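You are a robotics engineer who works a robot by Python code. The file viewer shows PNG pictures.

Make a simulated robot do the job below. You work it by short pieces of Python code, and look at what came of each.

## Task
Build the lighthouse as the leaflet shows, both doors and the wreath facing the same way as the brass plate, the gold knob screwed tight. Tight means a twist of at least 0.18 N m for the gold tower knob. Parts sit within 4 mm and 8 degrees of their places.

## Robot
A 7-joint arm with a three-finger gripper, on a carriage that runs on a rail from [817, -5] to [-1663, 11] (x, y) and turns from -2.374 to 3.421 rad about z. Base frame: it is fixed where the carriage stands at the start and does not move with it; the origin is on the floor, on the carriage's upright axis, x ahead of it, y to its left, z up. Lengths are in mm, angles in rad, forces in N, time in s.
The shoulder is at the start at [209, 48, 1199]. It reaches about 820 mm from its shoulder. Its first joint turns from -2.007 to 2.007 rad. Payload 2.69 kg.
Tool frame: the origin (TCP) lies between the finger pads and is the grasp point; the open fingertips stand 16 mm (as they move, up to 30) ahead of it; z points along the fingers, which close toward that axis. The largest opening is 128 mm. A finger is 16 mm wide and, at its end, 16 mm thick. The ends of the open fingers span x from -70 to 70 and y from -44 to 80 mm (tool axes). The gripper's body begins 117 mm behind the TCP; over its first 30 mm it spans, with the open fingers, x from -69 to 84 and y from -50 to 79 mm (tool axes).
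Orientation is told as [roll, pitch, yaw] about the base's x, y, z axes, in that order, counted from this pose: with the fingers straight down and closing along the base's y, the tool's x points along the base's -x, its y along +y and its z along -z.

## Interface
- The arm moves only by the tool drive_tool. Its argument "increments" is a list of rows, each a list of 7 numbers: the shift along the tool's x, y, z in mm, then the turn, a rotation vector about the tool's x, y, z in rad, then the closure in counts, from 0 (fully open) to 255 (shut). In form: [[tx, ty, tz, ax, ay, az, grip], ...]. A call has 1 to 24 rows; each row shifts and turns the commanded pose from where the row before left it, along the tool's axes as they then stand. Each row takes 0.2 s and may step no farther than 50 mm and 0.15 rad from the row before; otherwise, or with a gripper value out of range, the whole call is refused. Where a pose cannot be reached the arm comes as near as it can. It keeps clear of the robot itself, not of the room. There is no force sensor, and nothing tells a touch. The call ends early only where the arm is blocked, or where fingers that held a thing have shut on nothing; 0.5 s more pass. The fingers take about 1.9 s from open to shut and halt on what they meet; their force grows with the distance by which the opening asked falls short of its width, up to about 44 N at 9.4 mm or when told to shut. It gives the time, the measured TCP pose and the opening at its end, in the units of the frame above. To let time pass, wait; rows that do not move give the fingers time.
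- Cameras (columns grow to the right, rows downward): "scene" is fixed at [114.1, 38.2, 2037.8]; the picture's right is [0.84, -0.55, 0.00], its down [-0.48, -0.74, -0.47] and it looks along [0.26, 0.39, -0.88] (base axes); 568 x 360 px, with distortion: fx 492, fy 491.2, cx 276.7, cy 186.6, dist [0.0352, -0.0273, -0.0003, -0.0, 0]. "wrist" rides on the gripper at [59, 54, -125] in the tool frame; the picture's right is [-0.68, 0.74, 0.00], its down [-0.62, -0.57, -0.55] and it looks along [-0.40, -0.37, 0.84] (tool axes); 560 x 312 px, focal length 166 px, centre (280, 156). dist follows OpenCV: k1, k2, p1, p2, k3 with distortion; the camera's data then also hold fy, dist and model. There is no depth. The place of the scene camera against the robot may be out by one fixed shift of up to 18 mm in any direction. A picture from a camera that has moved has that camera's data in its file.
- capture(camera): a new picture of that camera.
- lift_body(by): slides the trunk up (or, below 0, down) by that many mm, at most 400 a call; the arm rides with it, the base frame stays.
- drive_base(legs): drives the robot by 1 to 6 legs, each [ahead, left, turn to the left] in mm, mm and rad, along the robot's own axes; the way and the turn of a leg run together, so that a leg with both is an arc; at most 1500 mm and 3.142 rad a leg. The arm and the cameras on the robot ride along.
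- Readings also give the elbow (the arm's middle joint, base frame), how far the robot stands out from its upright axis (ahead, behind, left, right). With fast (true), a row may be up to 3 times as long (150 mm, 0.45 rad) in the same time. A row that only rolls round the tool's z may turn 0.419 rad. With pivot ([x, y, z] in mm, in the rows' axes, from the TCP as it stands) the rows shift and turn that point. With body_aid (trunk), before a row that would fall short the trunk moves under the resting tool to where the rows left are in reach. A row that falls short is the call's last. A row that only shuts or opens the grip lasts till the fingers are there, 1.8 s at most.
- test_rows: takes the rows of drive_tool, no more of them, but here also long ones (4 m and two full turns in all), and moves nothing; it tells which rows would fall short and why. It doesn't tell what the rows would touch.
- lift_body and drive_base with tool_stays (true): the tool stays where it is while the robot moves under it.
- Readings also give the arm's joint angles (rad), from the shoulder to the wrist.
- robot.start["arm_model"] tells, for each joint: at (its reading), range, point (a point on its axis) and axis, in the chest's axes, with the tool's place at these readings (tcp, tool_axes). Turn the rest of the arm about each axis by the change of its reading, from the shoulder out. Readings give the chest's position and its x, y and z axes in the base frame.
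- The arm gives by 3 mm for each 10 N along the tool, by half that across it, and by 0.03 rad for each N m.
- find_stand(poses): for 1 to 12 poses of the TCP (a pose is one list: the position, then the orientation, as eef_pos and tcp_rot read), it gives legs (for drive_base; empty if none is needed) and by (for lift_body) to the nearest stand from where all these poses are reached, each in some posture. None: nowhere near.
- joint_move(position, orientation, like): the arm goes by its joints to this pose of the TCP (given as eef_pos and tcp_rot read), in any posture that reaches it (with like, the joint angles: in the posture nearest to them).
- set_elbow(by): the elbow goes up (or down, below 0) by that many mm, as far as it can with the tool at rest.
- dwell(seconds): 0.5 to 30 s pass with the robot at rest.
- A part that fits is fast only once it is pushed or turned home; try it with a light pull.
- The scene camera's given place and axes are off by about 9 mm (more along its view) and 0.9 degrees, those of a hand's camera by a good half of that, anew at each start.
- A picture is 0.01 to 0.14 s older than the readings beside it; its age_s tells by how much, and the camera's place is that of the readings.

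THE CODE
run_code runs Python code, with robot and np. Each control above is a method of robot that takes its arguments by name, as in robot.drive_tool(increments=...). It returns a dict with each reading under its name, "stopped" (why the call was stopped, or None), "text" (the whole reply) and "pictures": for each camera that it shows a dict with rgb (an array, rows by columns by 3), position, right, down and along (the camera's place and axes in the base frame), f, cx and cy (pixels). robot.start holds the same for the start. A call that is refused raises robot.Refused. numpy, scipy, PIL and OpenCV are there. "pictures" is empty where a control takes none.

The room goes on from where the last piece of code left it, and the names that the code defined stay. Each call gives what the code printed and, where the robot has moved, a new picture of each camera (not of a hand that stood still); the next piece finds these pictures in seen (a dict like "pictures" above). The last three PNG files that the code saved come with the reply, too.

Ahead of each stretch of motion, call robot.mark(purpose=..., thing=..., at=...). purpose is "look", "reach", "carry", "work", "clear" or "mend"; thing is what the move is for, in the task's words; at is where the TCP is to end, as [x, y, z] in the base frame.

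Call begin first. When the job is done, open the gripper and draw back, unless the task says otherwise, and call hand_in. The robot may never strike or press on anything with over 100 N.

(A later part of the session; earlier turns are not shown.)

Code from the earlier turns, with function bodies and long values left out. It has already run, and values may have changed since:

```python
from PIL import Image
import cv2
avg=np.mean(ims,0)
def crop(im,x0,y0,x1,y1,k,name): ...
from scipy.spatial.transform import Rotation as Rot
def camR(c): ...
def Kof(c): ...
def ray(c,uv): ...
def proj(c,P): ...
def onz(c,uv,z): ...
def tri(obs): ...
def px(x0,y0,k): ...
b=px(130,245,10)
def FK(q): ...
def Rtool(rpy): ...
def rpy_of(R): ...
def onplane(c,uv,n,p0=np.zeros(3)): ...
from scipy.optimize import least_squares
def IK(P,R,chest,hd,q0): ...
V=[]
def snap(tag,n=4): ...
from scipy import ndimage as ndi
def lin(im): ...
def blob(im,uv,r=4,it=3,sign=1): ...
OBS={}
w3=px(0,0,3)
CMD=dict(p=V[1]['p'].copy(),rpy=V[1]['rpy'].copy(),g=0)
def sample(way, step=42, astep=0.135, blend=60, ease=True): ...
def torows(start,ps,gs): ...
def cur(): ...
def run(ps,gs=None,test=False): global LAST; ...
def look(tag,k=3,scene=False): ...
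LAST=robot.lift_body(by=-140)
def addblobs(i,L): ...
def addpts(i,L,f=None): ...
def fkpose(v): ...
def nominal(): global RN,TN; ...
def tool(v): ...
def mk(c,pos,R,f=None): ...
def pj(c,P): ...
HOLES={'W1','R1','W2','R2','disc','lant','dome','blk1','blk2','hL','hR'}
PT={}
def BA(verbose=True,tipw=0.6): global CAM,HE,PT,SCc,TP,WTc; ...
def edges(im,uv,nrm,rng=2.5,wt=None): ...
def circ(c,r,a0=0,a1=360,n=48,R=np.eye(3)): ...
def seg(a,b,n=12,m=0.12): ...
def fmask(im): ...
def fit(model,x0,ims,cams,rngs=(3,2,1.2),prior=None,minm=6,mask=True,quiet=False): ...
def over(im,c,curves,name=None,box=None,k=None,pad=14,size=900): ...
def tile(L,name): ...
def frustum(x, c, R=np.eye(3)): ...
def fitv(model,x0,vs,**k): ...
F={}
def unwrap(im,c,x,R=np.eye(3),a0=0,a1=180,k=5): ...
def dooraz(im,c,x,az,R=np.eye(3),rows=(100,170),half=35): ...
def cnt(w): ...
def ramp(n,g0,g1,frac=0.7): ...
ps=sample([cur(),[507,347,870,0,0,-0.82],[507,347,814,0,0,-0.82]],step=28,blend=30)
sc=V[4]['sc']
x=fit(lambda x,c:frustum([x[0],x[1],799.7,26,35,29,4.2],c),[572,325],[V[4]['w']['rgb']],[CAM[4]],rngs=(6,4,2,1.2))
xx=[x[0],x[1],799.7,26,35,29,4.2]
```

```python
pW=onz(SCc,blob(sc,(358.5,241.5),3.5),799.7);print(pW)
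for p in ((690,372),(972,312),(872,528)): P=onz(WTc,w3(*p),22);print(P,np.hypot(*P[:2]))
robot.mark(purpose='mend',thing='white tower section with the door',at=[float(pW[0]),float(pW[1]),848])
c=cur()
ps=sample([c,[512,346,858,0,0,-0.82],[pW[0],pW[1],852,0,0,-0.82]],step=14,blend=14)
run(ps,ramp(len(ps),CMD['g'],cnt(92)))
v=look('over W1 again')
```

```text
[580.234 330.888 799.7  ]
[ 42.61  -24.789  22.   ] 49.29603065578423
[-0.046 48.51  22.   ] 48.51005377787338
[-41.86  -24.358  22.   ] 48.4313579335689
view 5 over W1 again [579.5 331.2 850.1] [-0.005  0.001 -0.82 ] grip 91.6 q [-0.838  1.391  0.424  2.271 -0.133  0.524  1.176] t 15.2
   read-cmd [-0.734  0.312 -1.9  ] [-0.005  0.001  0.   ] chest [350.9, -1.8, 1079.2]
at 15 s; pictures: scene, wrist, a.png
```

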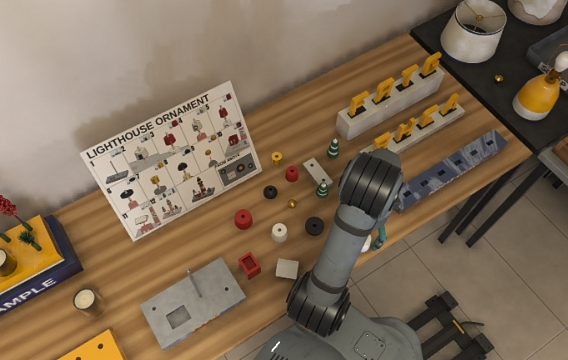

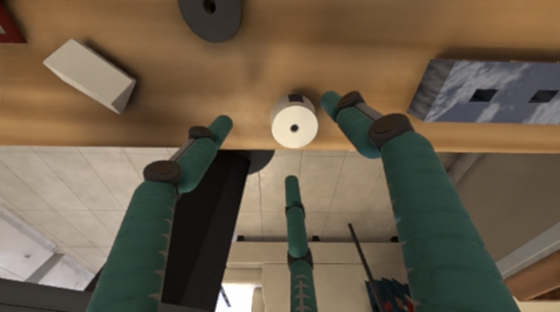

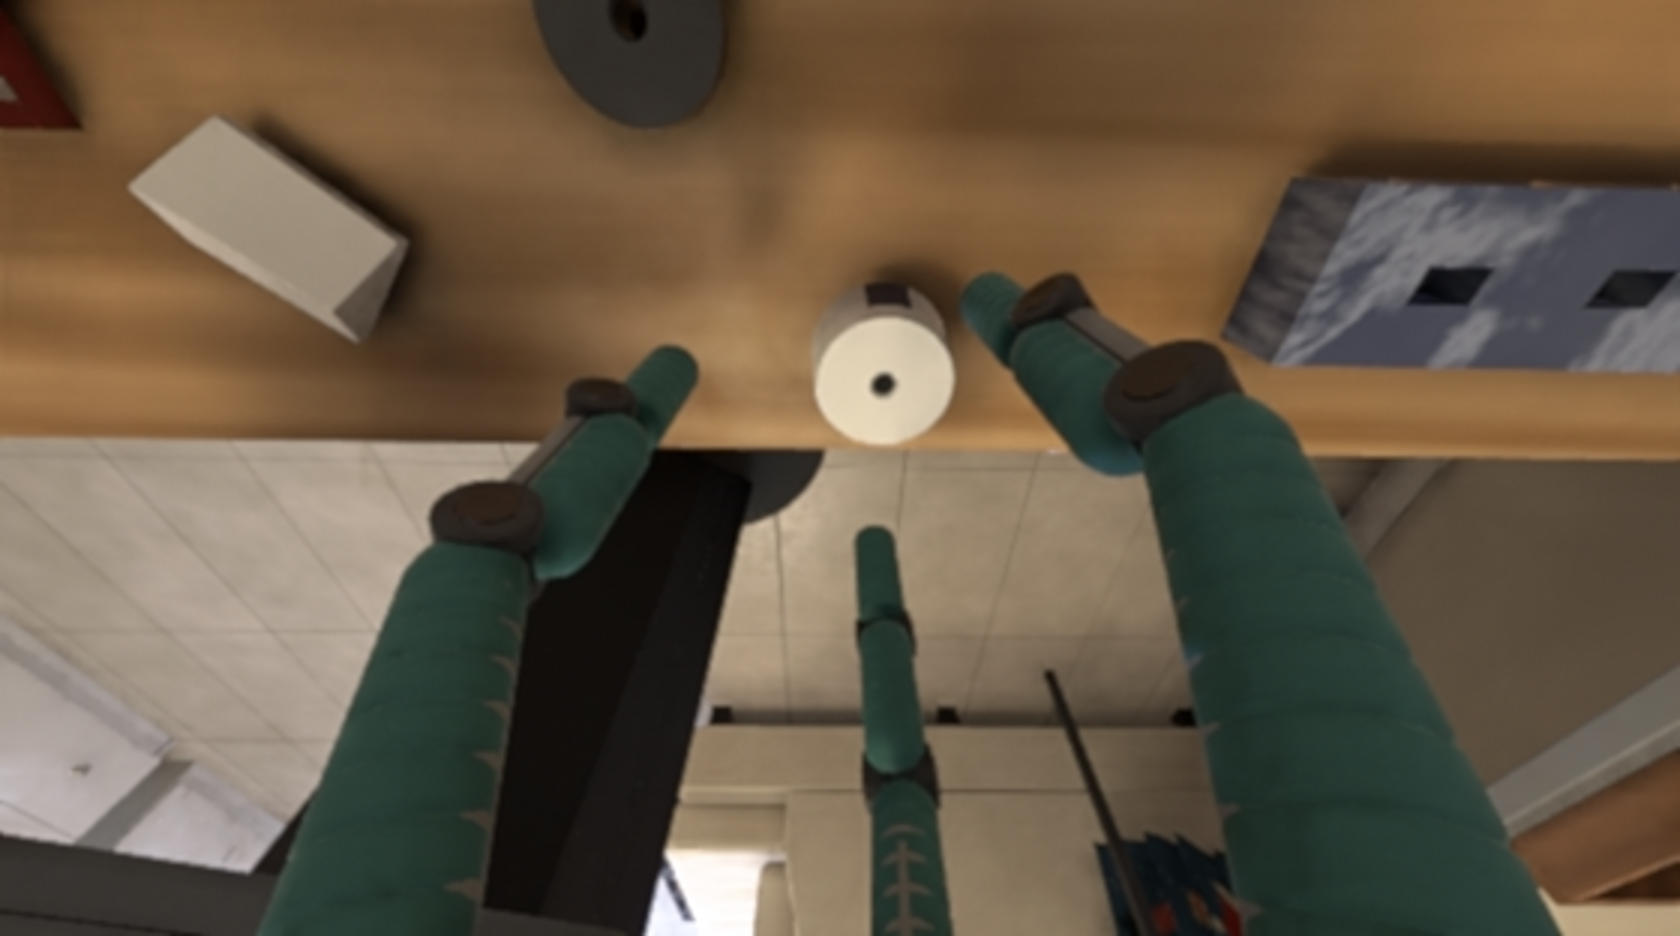

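```python
addpts(5,[('r1',(217,116)),('r2',(410,242)),('ridge1',(127,186)),('ridge2',(333,313)),('r3',(358,343))])
addblobs(5,[('disc',(629,18),9)]);del OBS[5,'disc']
OBS[4,'r3']=OBS.pop((4,'ridge2'))
BA(False)
x=fitv(frustum,[*onz(CAM[5],w3(883,384),799.7),26,35,29,4.2],[5],prior=[50,50,50,.1,.3,.1,1])
print(TP[5][0],dooraz(CAM[5]['rgb'],CAM[5],x,80))
for i in (4,5):
    print(fit(lambda x,c:frustum([x[0],x[1],799.7,26,35,29,4.2],c),[581,330] if i==4 else x[:2],[V[i]['w']['rgb']],[CAM[i]]))
xx=[*pW,26,35,29,4.2]
tile([over(V[4]['w']['rgb'],CAM[4],frustum(xx,CAM[4]),size=500),over(V[5]['w']['rgb'],CAM[5],frustum(xx,CAM[5]),size=500),over(V[5]['sc'],SCc,frustum(xx,SCc),size=500)],'a.png')
print(ps)
```

```text
rms 0.6056568560662178 
HE [ 4.932 -0.693  9.895 -5.998 -2.931 -4.727 -3.089 -5.277  4.369  2.24  -9.388 -1.632  0.233  0.158 -0.09 ] 
sd [3.81  5.404 3.101 4.025 2.675 2.267 0.452 0.423 0.638 1.924 1.824 1.911 0.292 0.255 0.348]
fit [595.82 327.27 799.74  25.76  34.96  29.04   4.4 ] sd [0.13 0.45 1.01 0.16 0.3  0.13 0.21] n 94 mad 0.1
[580.774 331.154 852.302] 86.86914128206558
fit [581.25 331.3 ] sd [0.15 0.16] n 41 mad 0.18
[581.25  331.296]
fit [595.72 327.27] sd [0.09 0.11] n 96 mad 0.2
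[595.719 327.266]
[[507.588 346.882 819.172   0.      0.     -0.82 ]
 [508.763 346.647 829.516   0.      0.     -0.82 ]
 [510.233 346.353 842.447   0.      0.     -0.82 ]
 [514.944 345.339 854.161   0.      0.     -0.82 ]
 [527.052 342.666 856.676   0.      0.     -0.82 ]
 [539.715 339.862 855.563   0.      0.     -0.82 ]
 [552.377 337.057 854.45    0.      0.     -0.82 ]
 [565.039 334.253 853.336   0.      0.     -0.82 ]
 [575.169 332.009 852.445   0.      0.     -0.82 ]
 [580.234 330.888 852.      0.      0.     -0.82 ]]
at 15 s; pictures: a.png
```

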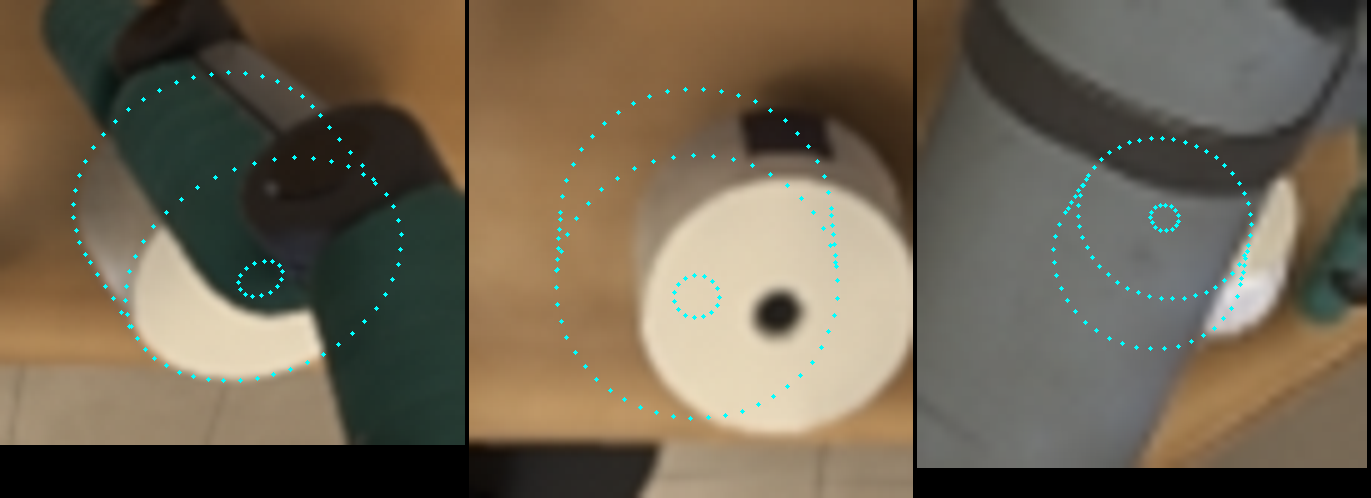

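```python
robot.mark(purpose='mend',thing='white tower section with the door',at=[596,327,814])
ps=sample([cur(),[595.5,327.2,842,0,0,-0.82],[595.5,327.2,813.5,0,0,-0.82]],step=10,blend=10)
run(ps)
v=look('at W1 open 2')
def camof(i):
    p,R=tool(V[i]);c=mk(WTc,p+R@WTc['position'],R@np.array([WTc['right'],WTc['down'],WTc['along']]).T);c['rgb']=V[i]['w']['rgb'];CAM[i]=c;TP[i]=(p,R);return c
camof(6)
x=fitv(frustum,[595.8,327.3,799.7,26,35,29,4.2],[6],prior=[50,50,50,.1,.3,.1,1]);print(TP[6][0],dooraz(CAM[6]['rgb'],CAM[6],x,85))
_=over(CAM[6]['rgb'],CAM[6],frustum(x,CAM[6]),'a.png',pad=40)
```

```text
view 6 at W1 open 2 [593.8 326.5 812.6] [-0.005  0.    -0.82 ] grip 91.6 q [-0.826  1.415  0.564  2.258 -0.098  0.374  1.18 ] t 17.0
   read-cmd [-1.7 -0.7 -0.9] [-0.005  0.     0.   ] chest [350.8, -1.8, 1079.2]
fit [596.53 328.61 798.45  25.55  34.9   29.03   4.41] sd [0.08 0.35 0.68 0.14 0.33 0.12 0.16] n 95 mad 0.13
[594.987 326.283 812.374] 86.88152012558271
a.png [214, 56, 351, 202] 6
at 17 s; pictures: scene, wrist, a.png
```

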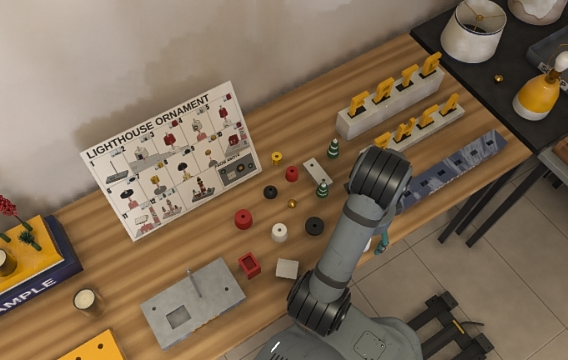

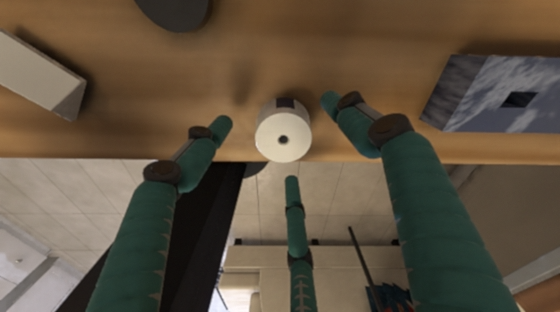

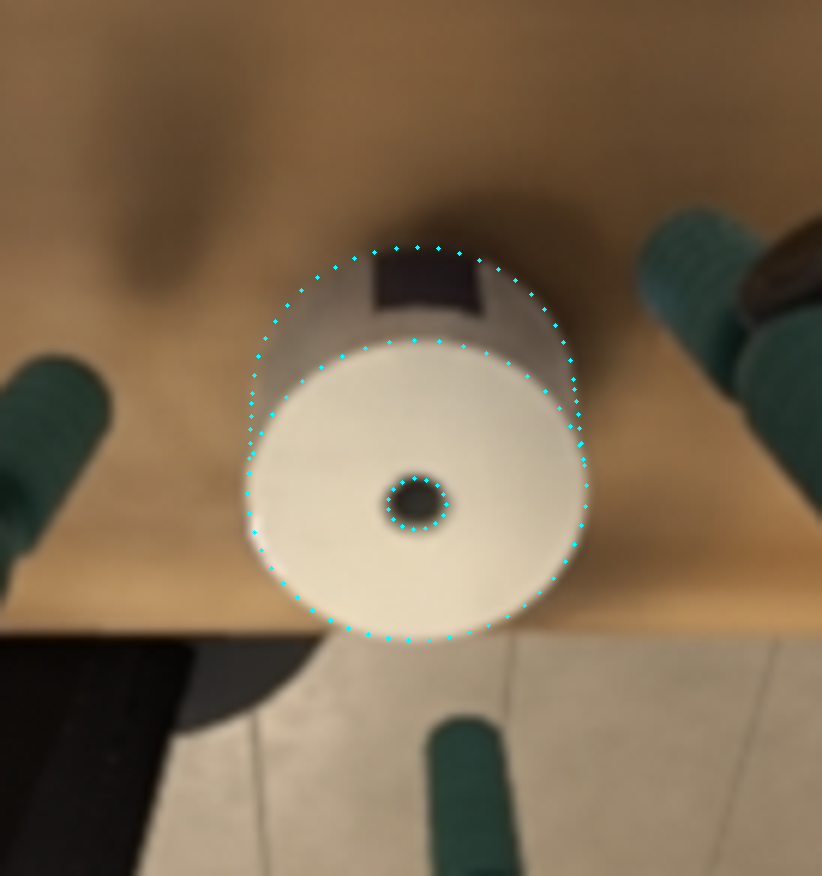

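```python
robot.mark(purpose='reach',thing='white tower section with the door',at=[596,328,813])
t=cur()+[0.8,1.2,0,0,0,0]
run([t,t],[cnt(62),cnt(47)])
v=look('W1 gripped');camof(7)
DOWN=np.diag([-1.,1,-1])
def inhand(i,x0,prior=[50,50,50,.1,.3,.1,1],**k):
    # part pose in the tool frame (axis along tool z)
    return fit(lambda x,c:frustum(x,c,DOWN),x0,[V[i]['w']['rgb']],[WTc],prior=prior,**k)
x=inhand(7,[0,0,13,26,35,29,4.3])
_=over(V[7]['w']['rgb'],WTc,frustum(x,WTc,DOWN),'a.png',pad=40)
xw=fitv(frustum,[595.8,327.3,799.7,26,35,29,4.2],[7],prior=[50,50,50,.1,.3,.1,1]);print(TP[7][0],rpy_of(TP[7][1]),dooraz(CAM[7]['rgb'],CAM[7],xw,87,half=28))
```

```text
view 7 W1 gripped [595.4 327.  812.7] [-0.005  0.    -0.82 ] grip 53.1 q [-0.822  1.41   0.565  2.251 -0.101  0.379  1.183] t 18.0
   read-cmd [-0.9 -1.4 -0.8] [-0.005  0.     0.   ] chest [350.8, -1.8, 1079.2]
fit [ 0.47  0.07 13.03 25.46 35.03 29.01  4.65] sd [0.24 0.22 0.61 0.12 0.3  0.1  0.14] n 83 mad 0.11
a.png [212, 59, 348, 204] 6
fit [595.87 327.16 798.73  25.58  35.04  29.01   4.52] sd [0.06 0.33 0.62 0.13 0.3  0.1  0.17] n 85 mad 0.11
[596.15  327.056 812.258] [-0.003 -0.002 -0.82 ] 87.10021645834331
at 18 s; pictures: scene, wrist, a.png
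```

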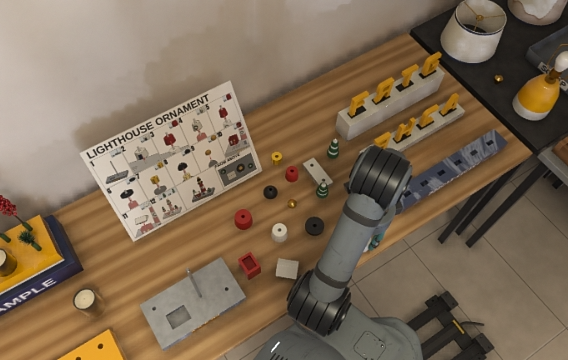

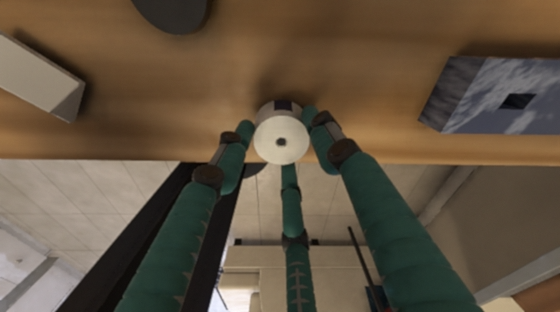

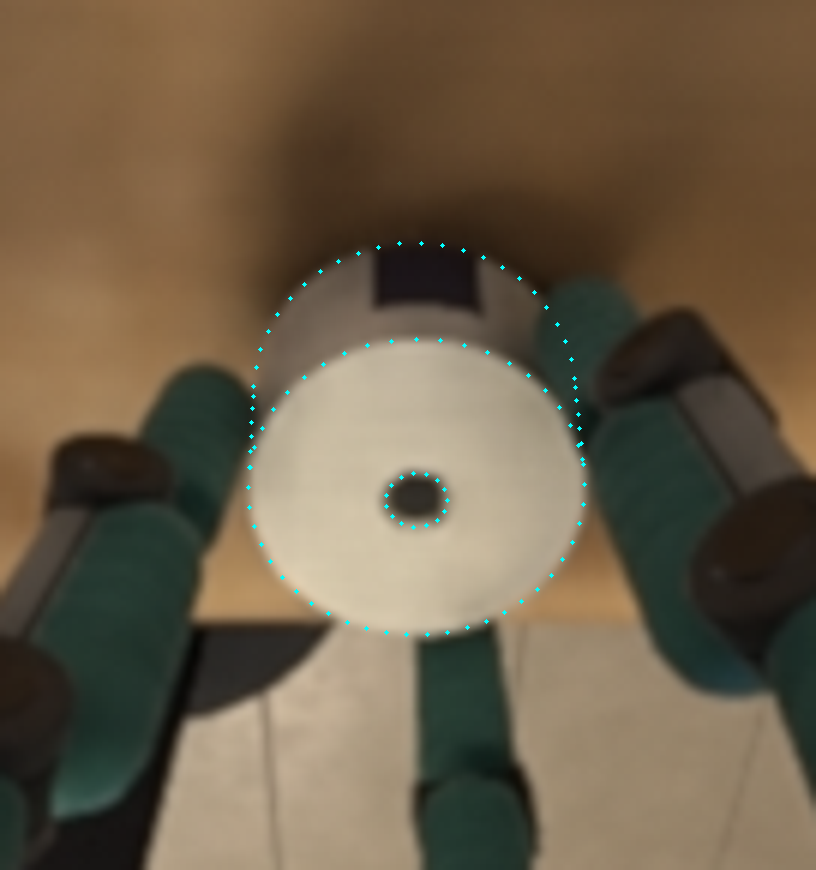

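```python
robot.mark(purpose='carry',thing='white tower section with the door',at=[151.5,429.4,1080])
c=cur()
ps=sample([c,c+[0,0,40,0,0,0.05],[540,400,980,0,0,0.4],[360,430,1085,0,0,1.6],[255,430,1085,0,0,2.1]],astep=0.147,blend=[20,80,50])
print(len(ps));run(ps,test=True)
run(ps)
v=look('W1 near rod',scene=True)
```

```text
22
22 every row is in reach
view 8 W1 near rod [ 254.1  429.  1084.4] [ 0.006 -0.002  2.1  ] grip 52.8 q [-1.108  0.426 -0.066  1.796 -0.511  1.695 -0.894] t 23.1
   read-cmd [-0.9 -1.  -0.6] [ 0.006 -0.002  0.   ] chest [350.0, -3.1, 1077.8]
at 23 s; pictures: scene, wrist, a.png, b.png
```

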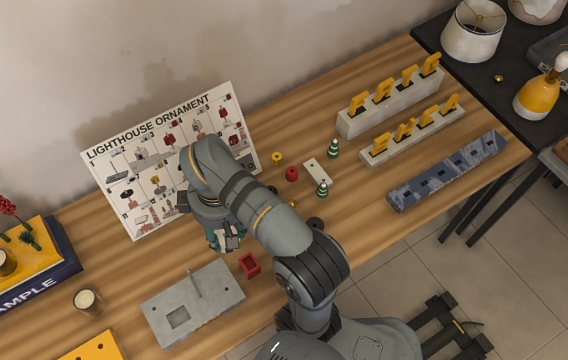

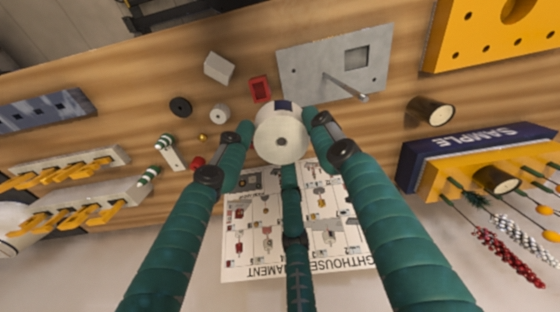

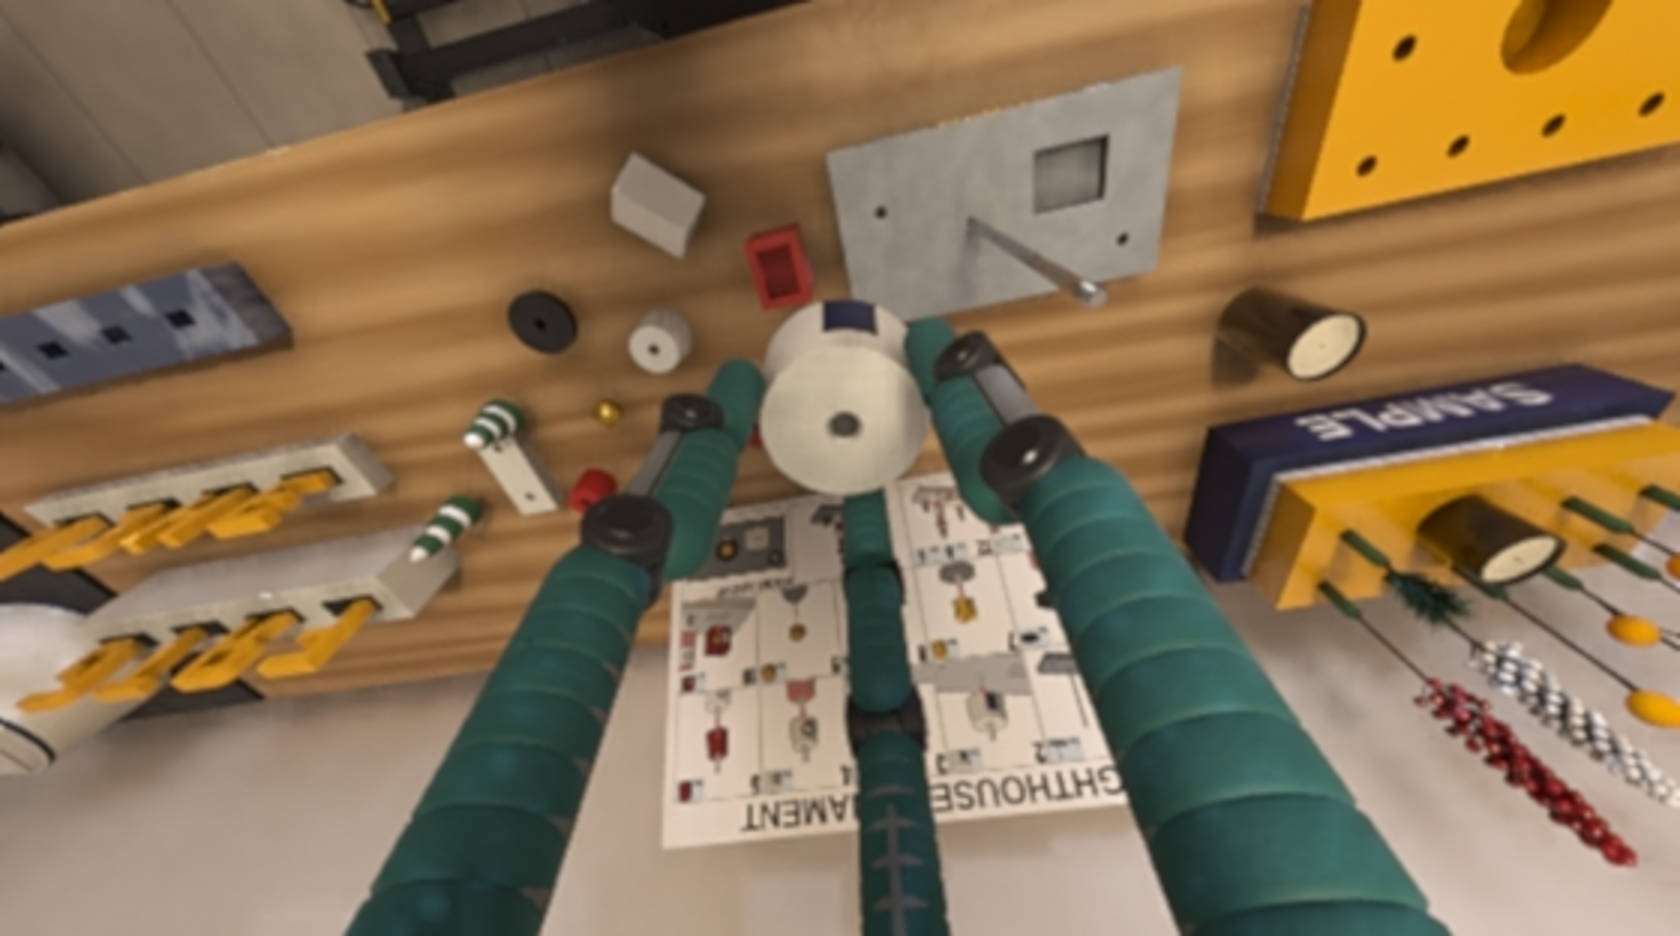

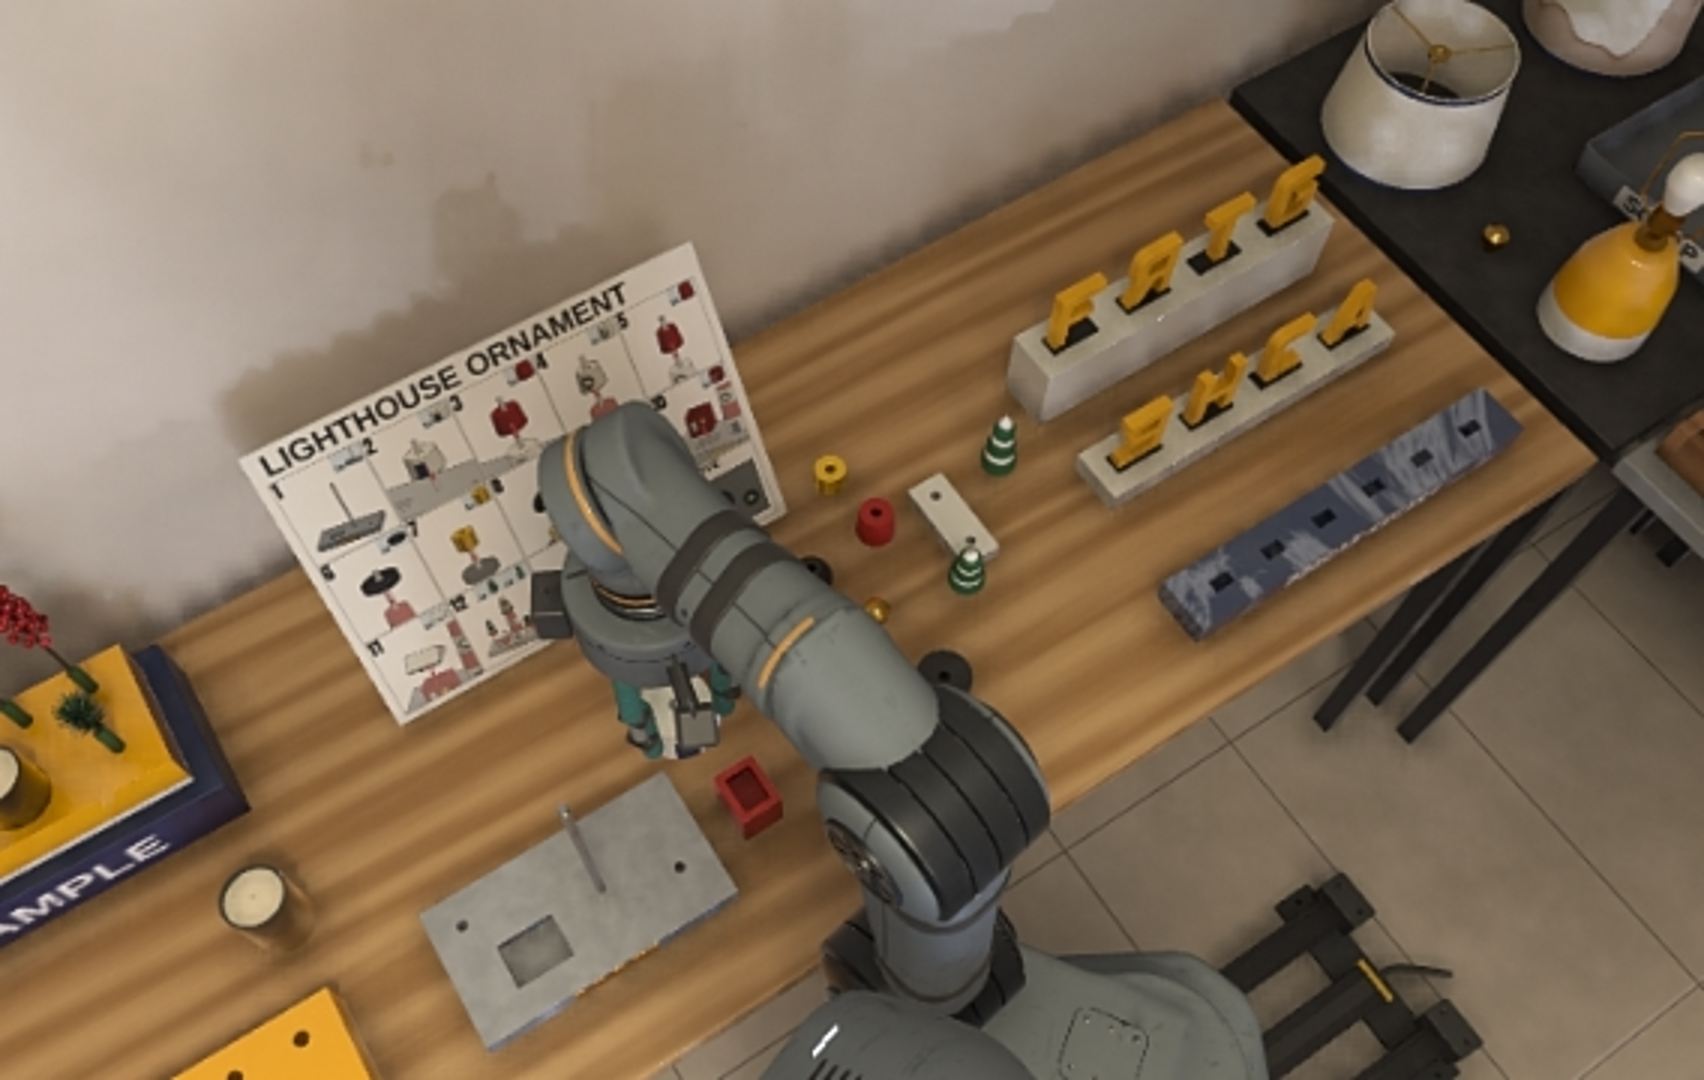

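```python
def quadfit(i,names,P0=None,rngs=(2.5,1.5,1.0),sdmax=0.35):
    c=CAM[i];P0=np.array([PT[k] for k in names]) if P0 is None else P0;z=P0[:,2].mean();im=c['rgb'];M=fmask(im);L=[]
    for j in range(4):
        uv=pj(c,seg(P0[j],P0[(j+1)%4],40,0.08));line=None
        if (((np.array([P0[j],P0[(j+1)%4]])-c['position'])@c['along'])<20).any(): L.append(None);continue
        for rg in rngs:
            t=uv[-1]-uv[0];t/=np.linalg.norm(t);n=np.array([t[1],-t[0]])
            e,m,ok=edges(im,uv,np.tile(n,(len(uv),1)),rg);ii=np.clip(e.round().astype(int),0,[im.shape[1]-1,im.shape[0]-1]);ok&=(m>6)&~M[ii[:,1],ii[:,0]]
            if ok.sum()<12: line=None;break
            sx=(uv-uv[0])@t;d=(e-uv)@n
            r=least_squares(lambda a:a[0]+a[1]*sx[ok]-d[ok],[np.median(d[ok]),0],loss='cauchy',f_scale=0.2)
            uv=uv+np.outer(r.x[0]+r.x[1]*sx,n);g=np.abs(r.fun)<0.3
            line=(np.cross([*uv[0],1],[*uv[-1],1]),np.where(ok)[0][g]) if g.sum()>=12 else None
        L.append(line)
    out={}
    for j in range(4):
        A,B=L[j-1],L[j]
        if A is not None and B is not None and A[1].max()>28 and B[1].min()<11:
            h=np.cross(A[0],B[0]);out[names[j]]=h[:2]/h[2]
    return out
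def autobase(i):
    o=quadfit(i,['b1','b2','b3','b4']);o.update(quadfit(i,['p1','p2','p3','p4']))
    print(i,{k:(u-pj(CAM[i],PT[k])[0]).round(1).tolist() for k,u in o.items()})
    return o
camof(8)
addblobs(8,[('hR',(881,212),4),('hL',(1122,239),4),('W2',(653,350),3.5),('disc',(539,324),4),('blk1',(528,496),3)])
addpts(8,[('b3',(826,156)),('b4',(1183,67)),('b1',(1155,269)),('p3',(1034,151)),('p4',(1109,133)),('p1',(1105,198)),('p2',(1035,213)),('r2',(611,207)),('r1',(683,257)),('r4',(706,197)),('r3',(634,154))])
BA()
for i in ('S',2,3,8): _=autobase(i)
def rod(x,c):
    C=np.array([x[0],x[1],0]);d=c['position']-C;az=np.arctan2(d[1],d[0]);w=np.arccos(x[2]/np.hypot(d[0],d[1]))
    return [seg(C+[x[2]*np.cos(az+s_*w),x[2]*np.sin(az+s_*w),rod.z[0]],C+[x[2]*np.cos(az+s_*w),x[2]*np.sin(az+s_*w),rod.z[1]],40,0) for s_ in (-1,1)]
rod.z=(797,1000)
xr=fitv(rod,[151.5,429.4,3.8],['S',2,3,8])
print(tri([(SCc,b(574,240)),(CAM[8],w3(1093,296))]))
_=over(CAM[8]['rgb'],CAM[8],[u[::4] for u in rod(xr,CAM[8])]+[circ([xr[0],xr[1],1010],xr[2],n=10)],'a.png',size=1400)
```

```text
rms 0.7993715966358883 
HE [  4.33   -1.984   7.677  -4.045  -3.255  -5.697  -2.82   -5.542   4.322   1.597 -10.178   0.134   0.144   0.234   0.091] 
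sd [3.529 4.756 2.505 3.663 2.46  1.97  0.428 0.421 0.617 1.633 1.668 1.675 0.262 0.231 0.33 ]
[[-0.16  -0.053 -0.074 -0.587  0.361  0.457]
 [-0.039  0.196  0.111  0.561  0.252 -0.072]
 [-0.243 -0.615 -0.076 -1.867  0.483  1.742]
 [ 0.173  0.35  -0.196  0.693 -0.798 -0.715]
 [ 0.208  0.128  0.246  0.268  0.152  0.734]
 [-0.046  0.007 -0.045 -0.131 -0.125 -0.164]
 [ 0.051 -0.17   0.009 -0.507  0.082 -2.706]]
R2 [555.5 604.5 798.2] [0.7 0.5 2. ]
W1 [506.2 346.7 797.9] [0.3 0.4 1. ]
W2 [421.  469.3 798.6] [0.3 0.3 1. ]
b1 [ 10.9 496.2 789.7] [1. 1. 1.]
b2 [249.8 494.6 789.7] [0.7 0.6 1. ]
b3 [247.8 365.6 789.7] [0.6 0.6 0.9]
b4 [  8.9 367.5 789.7] [1.  0.9 1. ]
blk1 [620.2 594.4 782.9] [0.7 0.6 1.4]
blk2 [619.  534.4 782.8] [0.6 0.5 1.4]
disc [515.7 433.2 777.8] [0.3 0.3 1. ]
dome [472.3 592.4 789.4] [0.4 0.4 1.7]
h1 [319.1 454.5 816.1] [0.7 0.6 1.1]
h2 [318.6 405.1 816.1] [0.7 0.6 1.1]
h3 [279.9 405.4 816.2] [0.8 0.7 1.1]
h4 [280.3 455.  816.1] [0.8 0.6 1.1]
hL [ 36.8 467.8 789.7] [0.8 0.8 1. ]
hR [216.2 409.7 789.7] [0.5 0.5 0.9]
hole [785.1 360.7 799.3] [5.1 3.6 8.9]
lant [547.2 674.  791.7] [0.9 1.  3.2]
p1 [ 53.  435.6 789.7] [0.9 0.9 1. ]
p2 [103.7 434.9 789.7] [0.9 1.  1. ]
p3 [103.2 394.7 789.7] [0.9 0.8 1. ]
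p4 [ 52.5 394.7 789.7] [1. 1. 1.]
r1 [378.6 408.9 775.8] [0.6 0.4 1. ]
r2 [419.  370.8 772.5] [0.7 0.5 1.3]
r3 [384.3 334.5 776.6] [0.6 0.5 1. ]
r4 [342.9 372.6 776.8] [0.7 0.7 2.1]
ridge1 [360.6 391.  797.1] [1.  0.4 1.1]
ridge2 [402.3 352.6 797.8] [1.  0.6 1.2]
standbot [767.2 494.7 761.9] [1.  0.7 1.4]
standtop [764.9 493.3 787.3] [1.  0.7 1.3]
tcorner [1211.4  267.6  766.9] [3.2 1.6 2.6]
tips [[-0.112  0.3  ]
 [-0.353  0.52 ]
 [ 0.414 -0.192]]
res 8 r2 [0.923 3.57 ]
S {'b1': [-0.6, 0.1], 'b2': [-0.2, 0.3], 'b3': [0.3, 0.8], 'b4': [-0.3, 0.4], 'p1': [-0.4, -0.1], 'p2': [0.0, -0.5], 'p3': [0.7, 0.0], 'p4': [-0.4, 0.2]}
2 {'b1': [-1.7, -0.9], 'b2': [0.0, -0.1], 'b3': [0.7, 0.5], 'b4': [-0.6, 0.4], 'p1': [0.1, -0.1], 'p2': [-0.1, -0.8], 'p3': [0.3, 0.2], 'p4': [0.2, -0.2]}
3 {'b2': [-0.1, -0.1], 'b3': [0.8, 0.8], 'p3': [0.2, 0.5]}
8 {'b1': [0.7, 0.2], 'b2': [0.1, 0.0], 'b3': [-0.2, -0.7], 'b4': [0.5, -0.8], 'p1': [-0.2, 0.3], 'p2': [-0.5, 0.7], 'p3': [-0.7, -0.1], 'p4': [-0.3, 0.4]}
fit [150.23 430.61   3.59] sd [0.08 0.06 0.04] n 227 mad 0.11
(array([ 150.795,  430.958, 1003.637]), [array([0.33, 0.52]), array([0.15, 1.15])])
a.png [309, 58, 383, 117] 18
at 23 s; pictures: a.png
```

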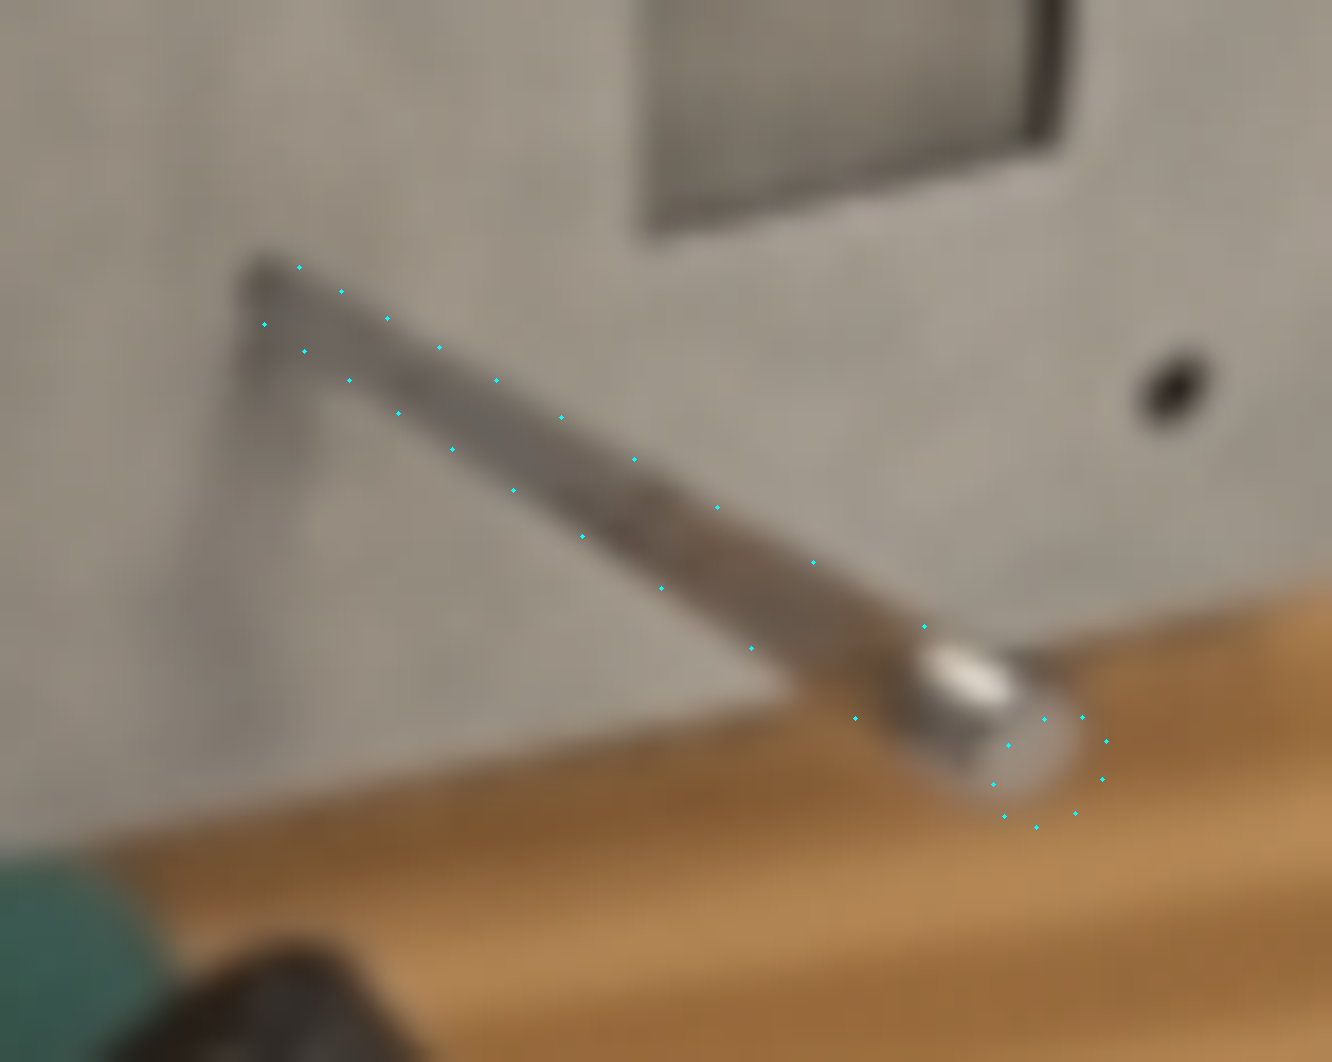

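```python
del OBS[8,'r2']
for i in ('S',2,3,8):
    for k,u in autobase(i).items(): OBS[i,k]=u
BA(False)
xr=fitv(rod,xr,['S',2,3,8])
def zonaxis(c,uv,xy):
    d=ray(c,uv);t=(np.array(xy[:2])-c['position'][:2])@d[:2]/(d[:2]@d[:2]);return c['position']+t*d
print('tip',zonaxis(CAM[8],px(309,58,18)(1030,753),xr))
x=inhand(8,[0,0,13,26,35,29,4.3])
ROD=xr[:2].copy();ZTIP=1007.
ps=sample([cur(),[ROD[0],ROD[1],1078,0,0,2.365],[ROD[0],ROD[1],1062,0,0,2.365]],step=25,blend=10)
run(ps)
v=look('W1 over rod');camof(9)
```

```text
S {'b1': [-0.6, 0.1], 'b2': [-0.2, 0.3], 'b3': [0.3, 0.8], 'b4': [-0.3, 0.4], 'p1': [-0.4, -0.1], 'p2': [0.0, -0.5], 'p3': [0.7, 0.0], 'p4': [-0.4, 0.2]}
2 {'b1': [-1.7, -0.9], 'b2': [0.0, -0.1], 'b3': [0.7, 0.5], 'b4': [-0.6, 0.4], 'p1': [0.1, -0.1], 'p2': [-0.1, -0.8], 'p3': [0.3, 0.2], 'p4': [0.2, -0.2]}
3 {'b2': [-0.1, -0.1], 'b3': [0.8, 0.8], 'p3': [0.2, 0.5]}
8 {'b1': [0.7, 0.2], 'b2': [0.1, 0.0], 'b3': [-0.2, -0.7], 'b4': [0.5, -0.8], 'p1': [-0.2, 0.3], 'p2': [-0.5, 0.7], 'p3': [-0.7, -0.1], 'p4': [-0.3, 0.4]}
rms 0.6169168353988566 
HE [  4.219  -2.472   7.325  -3.638  -3.441  -5.564  -2.77   -5.587   4.338   0.816 -10.534   0.118   0.09    0.358   0.033] 
sd [3.523 4.77  2.498 3.674 2.453 1.975 0.429 0.423 0.615 1.6   1.653 1.684 0.255 0.233 0.326]
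fit [150.22 430.6    3.6 ] sd [0.07 0.06 0.04] n 227 mad 0.1
tip [ 150.009  430.35  1006.497]
fit [ 0.28 -0.38 14.18 25.73 35.04 29.02  4.69] sd [0.25 0.23 0.66 0.14 0.3  0.11 0.15] n 73 mad 0.12
view 9 W1 over rod [ 150.3  429.3 1061.8] [ 0.    -0.004  2.363] grip 52.8 q [-1.293  0.342  0.077  1.731 -0.469  1.588 -0.84 ] t 24.9
   read-cmd [ 0.085 -1.3   -0.2  ] [ 0.    -0.004 -0.002] chest [349.8, -3.2, 1078.2]
at 25 s; pictures: scene, wrist, a.png
```

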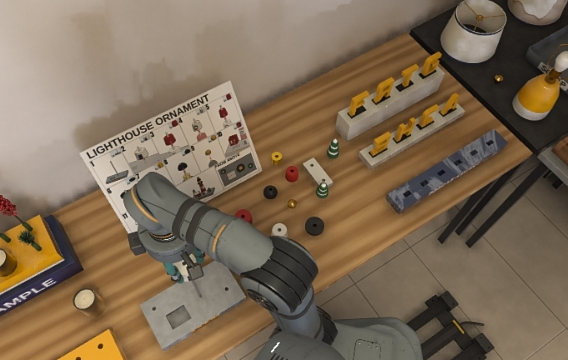

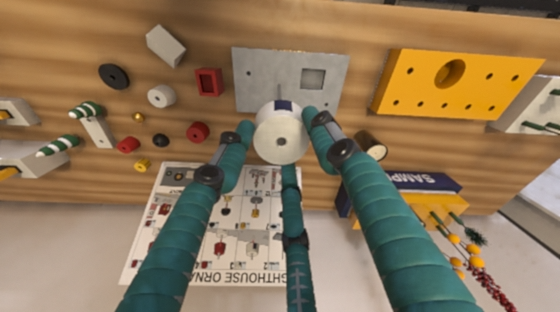

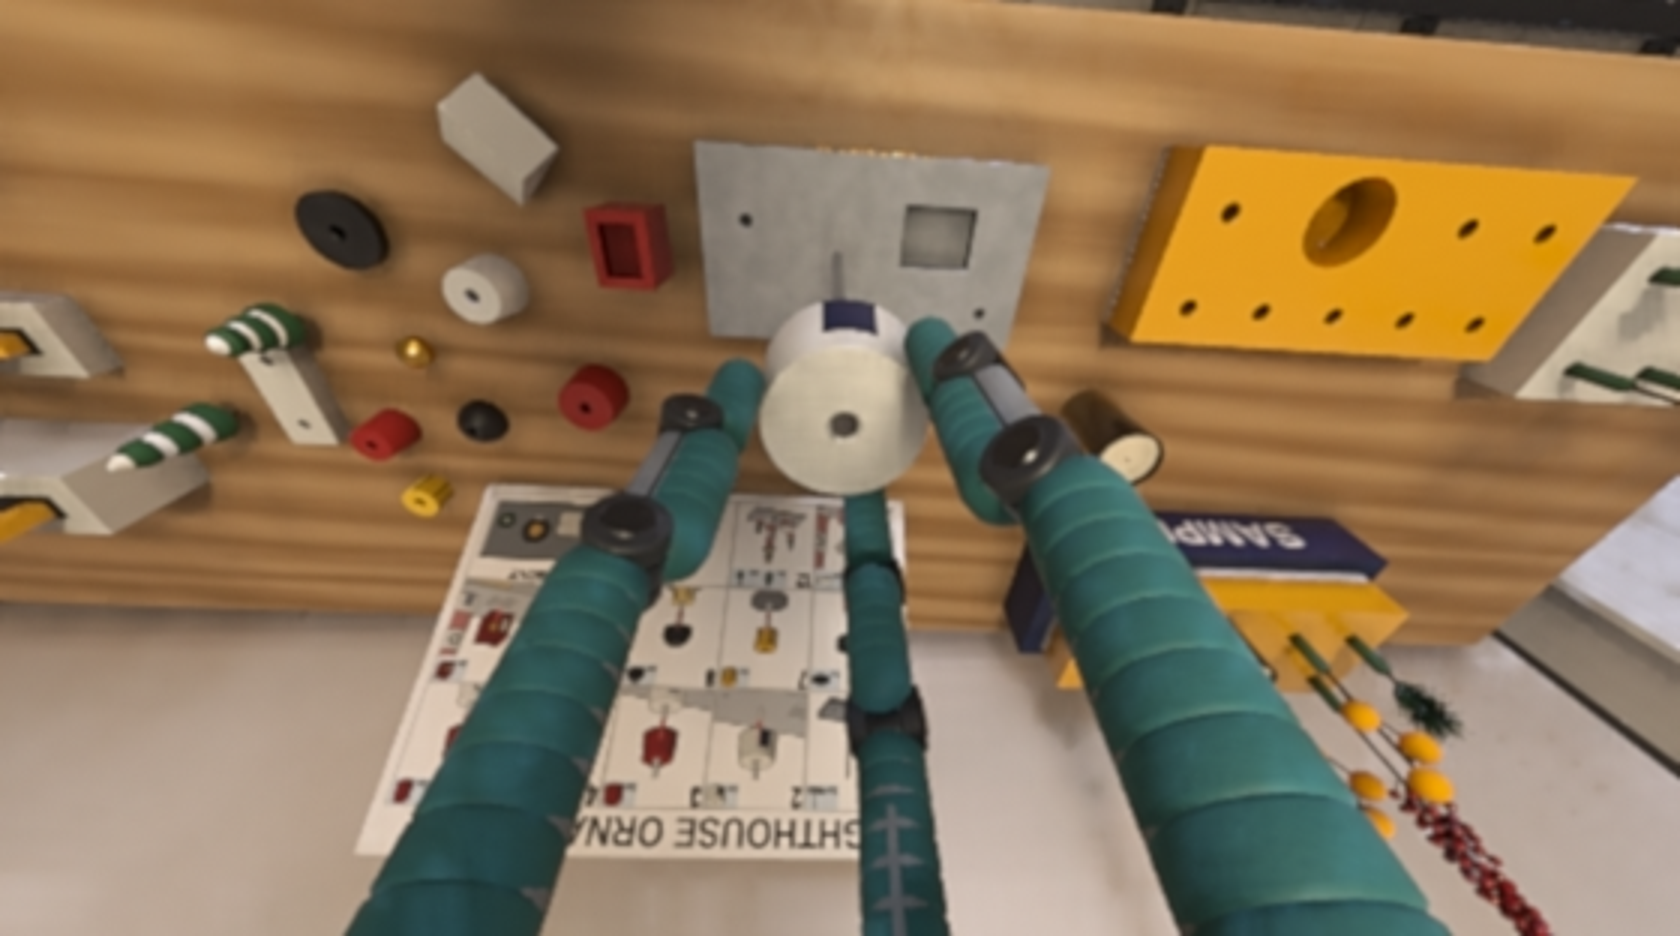

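```python
STILL={'R1','W2','R2','disc','lant','dome','blk1','hL','hR'}
def autoobs(i,skip=(),base=True):
    c=CAM[i];im=c['rgb'];M=ndi.binary_dilation(fmask(im),iterations=3);got={}
    for k in STILL-set(skip):
        P=PT[k] if k in PT else F[k][:3]
        if (P-c['position'])@c['along']<30: continue
        u=pj(c,P)[0];r=np.linalg.norm(pj(c,circ(P,4.5,n=12))-u,axis=1).max()+2
        if not(r+1<u[0]<558-r and r+1<u[1]<310-r) or M[int(u[1]),int(u[0])]: continue
        e=blob(im,u,r)
        if np.linalg.norm(e-u)<1.6: OBS[i,k]=e;got[k]=(e-u).round(1).tolist()
    print(got)
    if base:
        for k,u in autobase(i).items():
            if k not in skip: OBS[i,k]=u
autoobs(9,skip=('dome',));BA(False)
xr=fitv(rod,xr,['S',2,3,8]);rod.z=(797,900);xr9=fitv(rod,xr,[9],prior=[5,.01,.1]);rod.z=(797,1000)
x=inhand(9,[0,0,13,26,35,29,4.3])
p,R=TP[9];print('tool',p,rpy_of(R),'raw',tool(V[9])[0],rpy_of(tool(V[9])[1]))
print('part bottom',p+R@[0,0,49],p+R@[x[0],x[1],x[2]+35],'rod',xr)
for i in range(1,len(V)): print(i,TP[i][0]-fkpose(V[i])[0],(rpy_of(TP[i][1])-rpy_of(fkpose(V[i])[1]))*1000)
```

```text
{'R2': [-1.2, -0.7], 'R1': [-0.6, -0.5], 'hL': [-0.8, -1.0], 'W2': [-0.9, -1.1], 'hR': [-0.7, -1.1]}
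9 {'b3': [-0.6, -1.1], 'b4': [-0.9, -1.5], 'p1': [-0.5, -0.8], 'p2': [-0.5, -1.2], 'p3': [-0.9, -1.1], 'p4': [-0.7, -1.0]}
rms 0.6516648816005057 
HE [  5.24   -4.595   5.568  -2.339  -3.904  -3.192  -2.749  -5.67    4.134   0.624 -10.842  -2.308   0.148   0.391   0.021] 
sd [3.443 4.314 2.374 3.389 2.402 1.838 0.431 0.432 0.624 1.559 1.636 1.554 0.254 0.235 0.318]
fit [150.82 429.63   3.59] sd [0.08 0.06 0.04] n 227 mad 0.1
fit [151.11 429.63   3.61] sd [0.09 0.01 0.07] n 80 mad 0.1
fit [-0.03 -0.28 14.73 26.03 34.98 28.98  4.16] sd [0.19 0.19 0.51 0.1  0.29 0.1  0.16] n 64 mad 0.14
tool [ 149.548  428.846 1061.165] [-0.    -0.003  2.362] raw [ 149.906  428.368 1060.985] [-0.    -0.002  2.361]
part bottom [ 149.441  428.967 1012.165] [ 149.616  429.183 1011.438] rod [150.822 429.631   3.588]
1 [ 348.864   -2.304 1217.739] [-0.679 -0.659 -0.283]
2 [ 350.238   -1.943 1218.747] [-0.817  0.102  2.773]
3 [ 349.128   -2.192 1079.549] [ 0.209 -0.765 -0.019]
4 [ 348.842   -2.512 1078.255] [-1.469 -0.229 -0.978]
5 [ 349.834   -2.193 1080.112] [ 0.797 -1.016  0.888]
6 [ 350.484   -1.784 1078.733] [ 0.189 -0.344 -1.458]
7 [ 349.344   -2.168 1078.158] [-1.025 -0.914  0.259]
8 [ 348.53    -2.605 1078.882] [ 1.086  1.755 -2.087]
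9 [ 348.144   -3.061 1078.201] [-1.024 -0.482  0.439]
at 25 s; pictures: none, as the robot has not moved
```

```python
c=cur()+[1.3,0.6,0,0,0,0]
run([c+[0,0,-z,0,0,0] for z in (1,3,6,9,12,16)])
def status(tag,skip=('dome',),ba=True):
    v=look(tag);i=len(V)-1;camof(i)
    if ba: autoobs(i,skip=skip);locate(i)
    return i
def locate(i):
    # pose of this view against the fixed landmarks
    p0,R0_=tool(V[i]);ks=[k for (j,k) in OBS if j==i and k in PT]
    def cam(d):
        R=Rot.from_rotvec(d[3:]/1000).as_matrix()@R0_;p=p0+d[:3]
        return mk(WTc,p+R@WTc['position'],R@np.array([WTc['right'],WTc['down'],WTc['along']]).T),p,R
    def f(d):
        c=cam(d)[0];return np.r_[d/np.array([.5,.5,.5,1.3,1.3,1.8]),np.ravel([(pj(c,PT[k])[0]-OBS[i,k])/(.15 if k in HOLES else .3) for k in ks])]
    r=least_squares(f,np.zeros(6),loss='soft_l1',f_scale=2);c,p,R=cam(r.x);c['rgb']=V[i]['w']['rgb'];CAM[i]=c;TP[i]=(p,R)
    print('located',p,rpy_of(R),'corr',r.x.round(1),'n',len(ks),'rms',np.sqrt(np.mean(r.fun**2)).round(2),'fk',fkpose(V[i])[0]+CH,'cmd',V[i]['cmd'][:3])
CH=np.array([349.0,-2.4,1078.7])
i=status('W1 on tip');x=inhand(i,[0,0,14,26,35,29,4.3])
```

```text
view 10 W1 on tip [ 150.9  428.6 1044.4] [ 0.    -0.002  2.363] grip 52.8 q [-1.3    0.351  0.086  1.791 -0.438  1.504 -0.81 ] t 26.4
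   read-cmd [-0.615 -2.6   -1.6  ] [ 0.    -0.002 -0.002] chest [350.0, -3.0, 1078.2]
{'blk1': [-0.5, 0.3], 'disc': [-1.0, 0.1], 'R2': [-0.3, 0.1], 'R1': [-0.6, -0.1], 'hL': [-1.0, -0.3], 'lant': [0.7, -0.9], 'W2': [-0.4, 0.0], 'hR': [-0.7, -0.1]}
10 {'b3': [-0.6, 0.2], 'b4': [-1.3, -0.5], 'p1': [-0.9, -0.2], 'p2': [-1.0, -0.2], 'p3': [-0.9, -0.1], 'p4': [-1.1, -0.2]}
located [ 149.32   429.287 1045.719] [-0.002 -0.002  2.362] corr [-1.2 -0.3  0.9  1.4  2.  -1.3] n 14 rms 1.78 fk [ 150.854  428.81  1045.   ] cmd [ 151.515  431.2   1046.   ]
fit [-0.07 -0.35 14.78 26.01 35.03 28.99  4.09] sd [0.19 0.19 0.46 0.09 0.29 0.1  0.15] n 67 mad 0.13
at 26 s; pictures: scene, wrist, a.png
```

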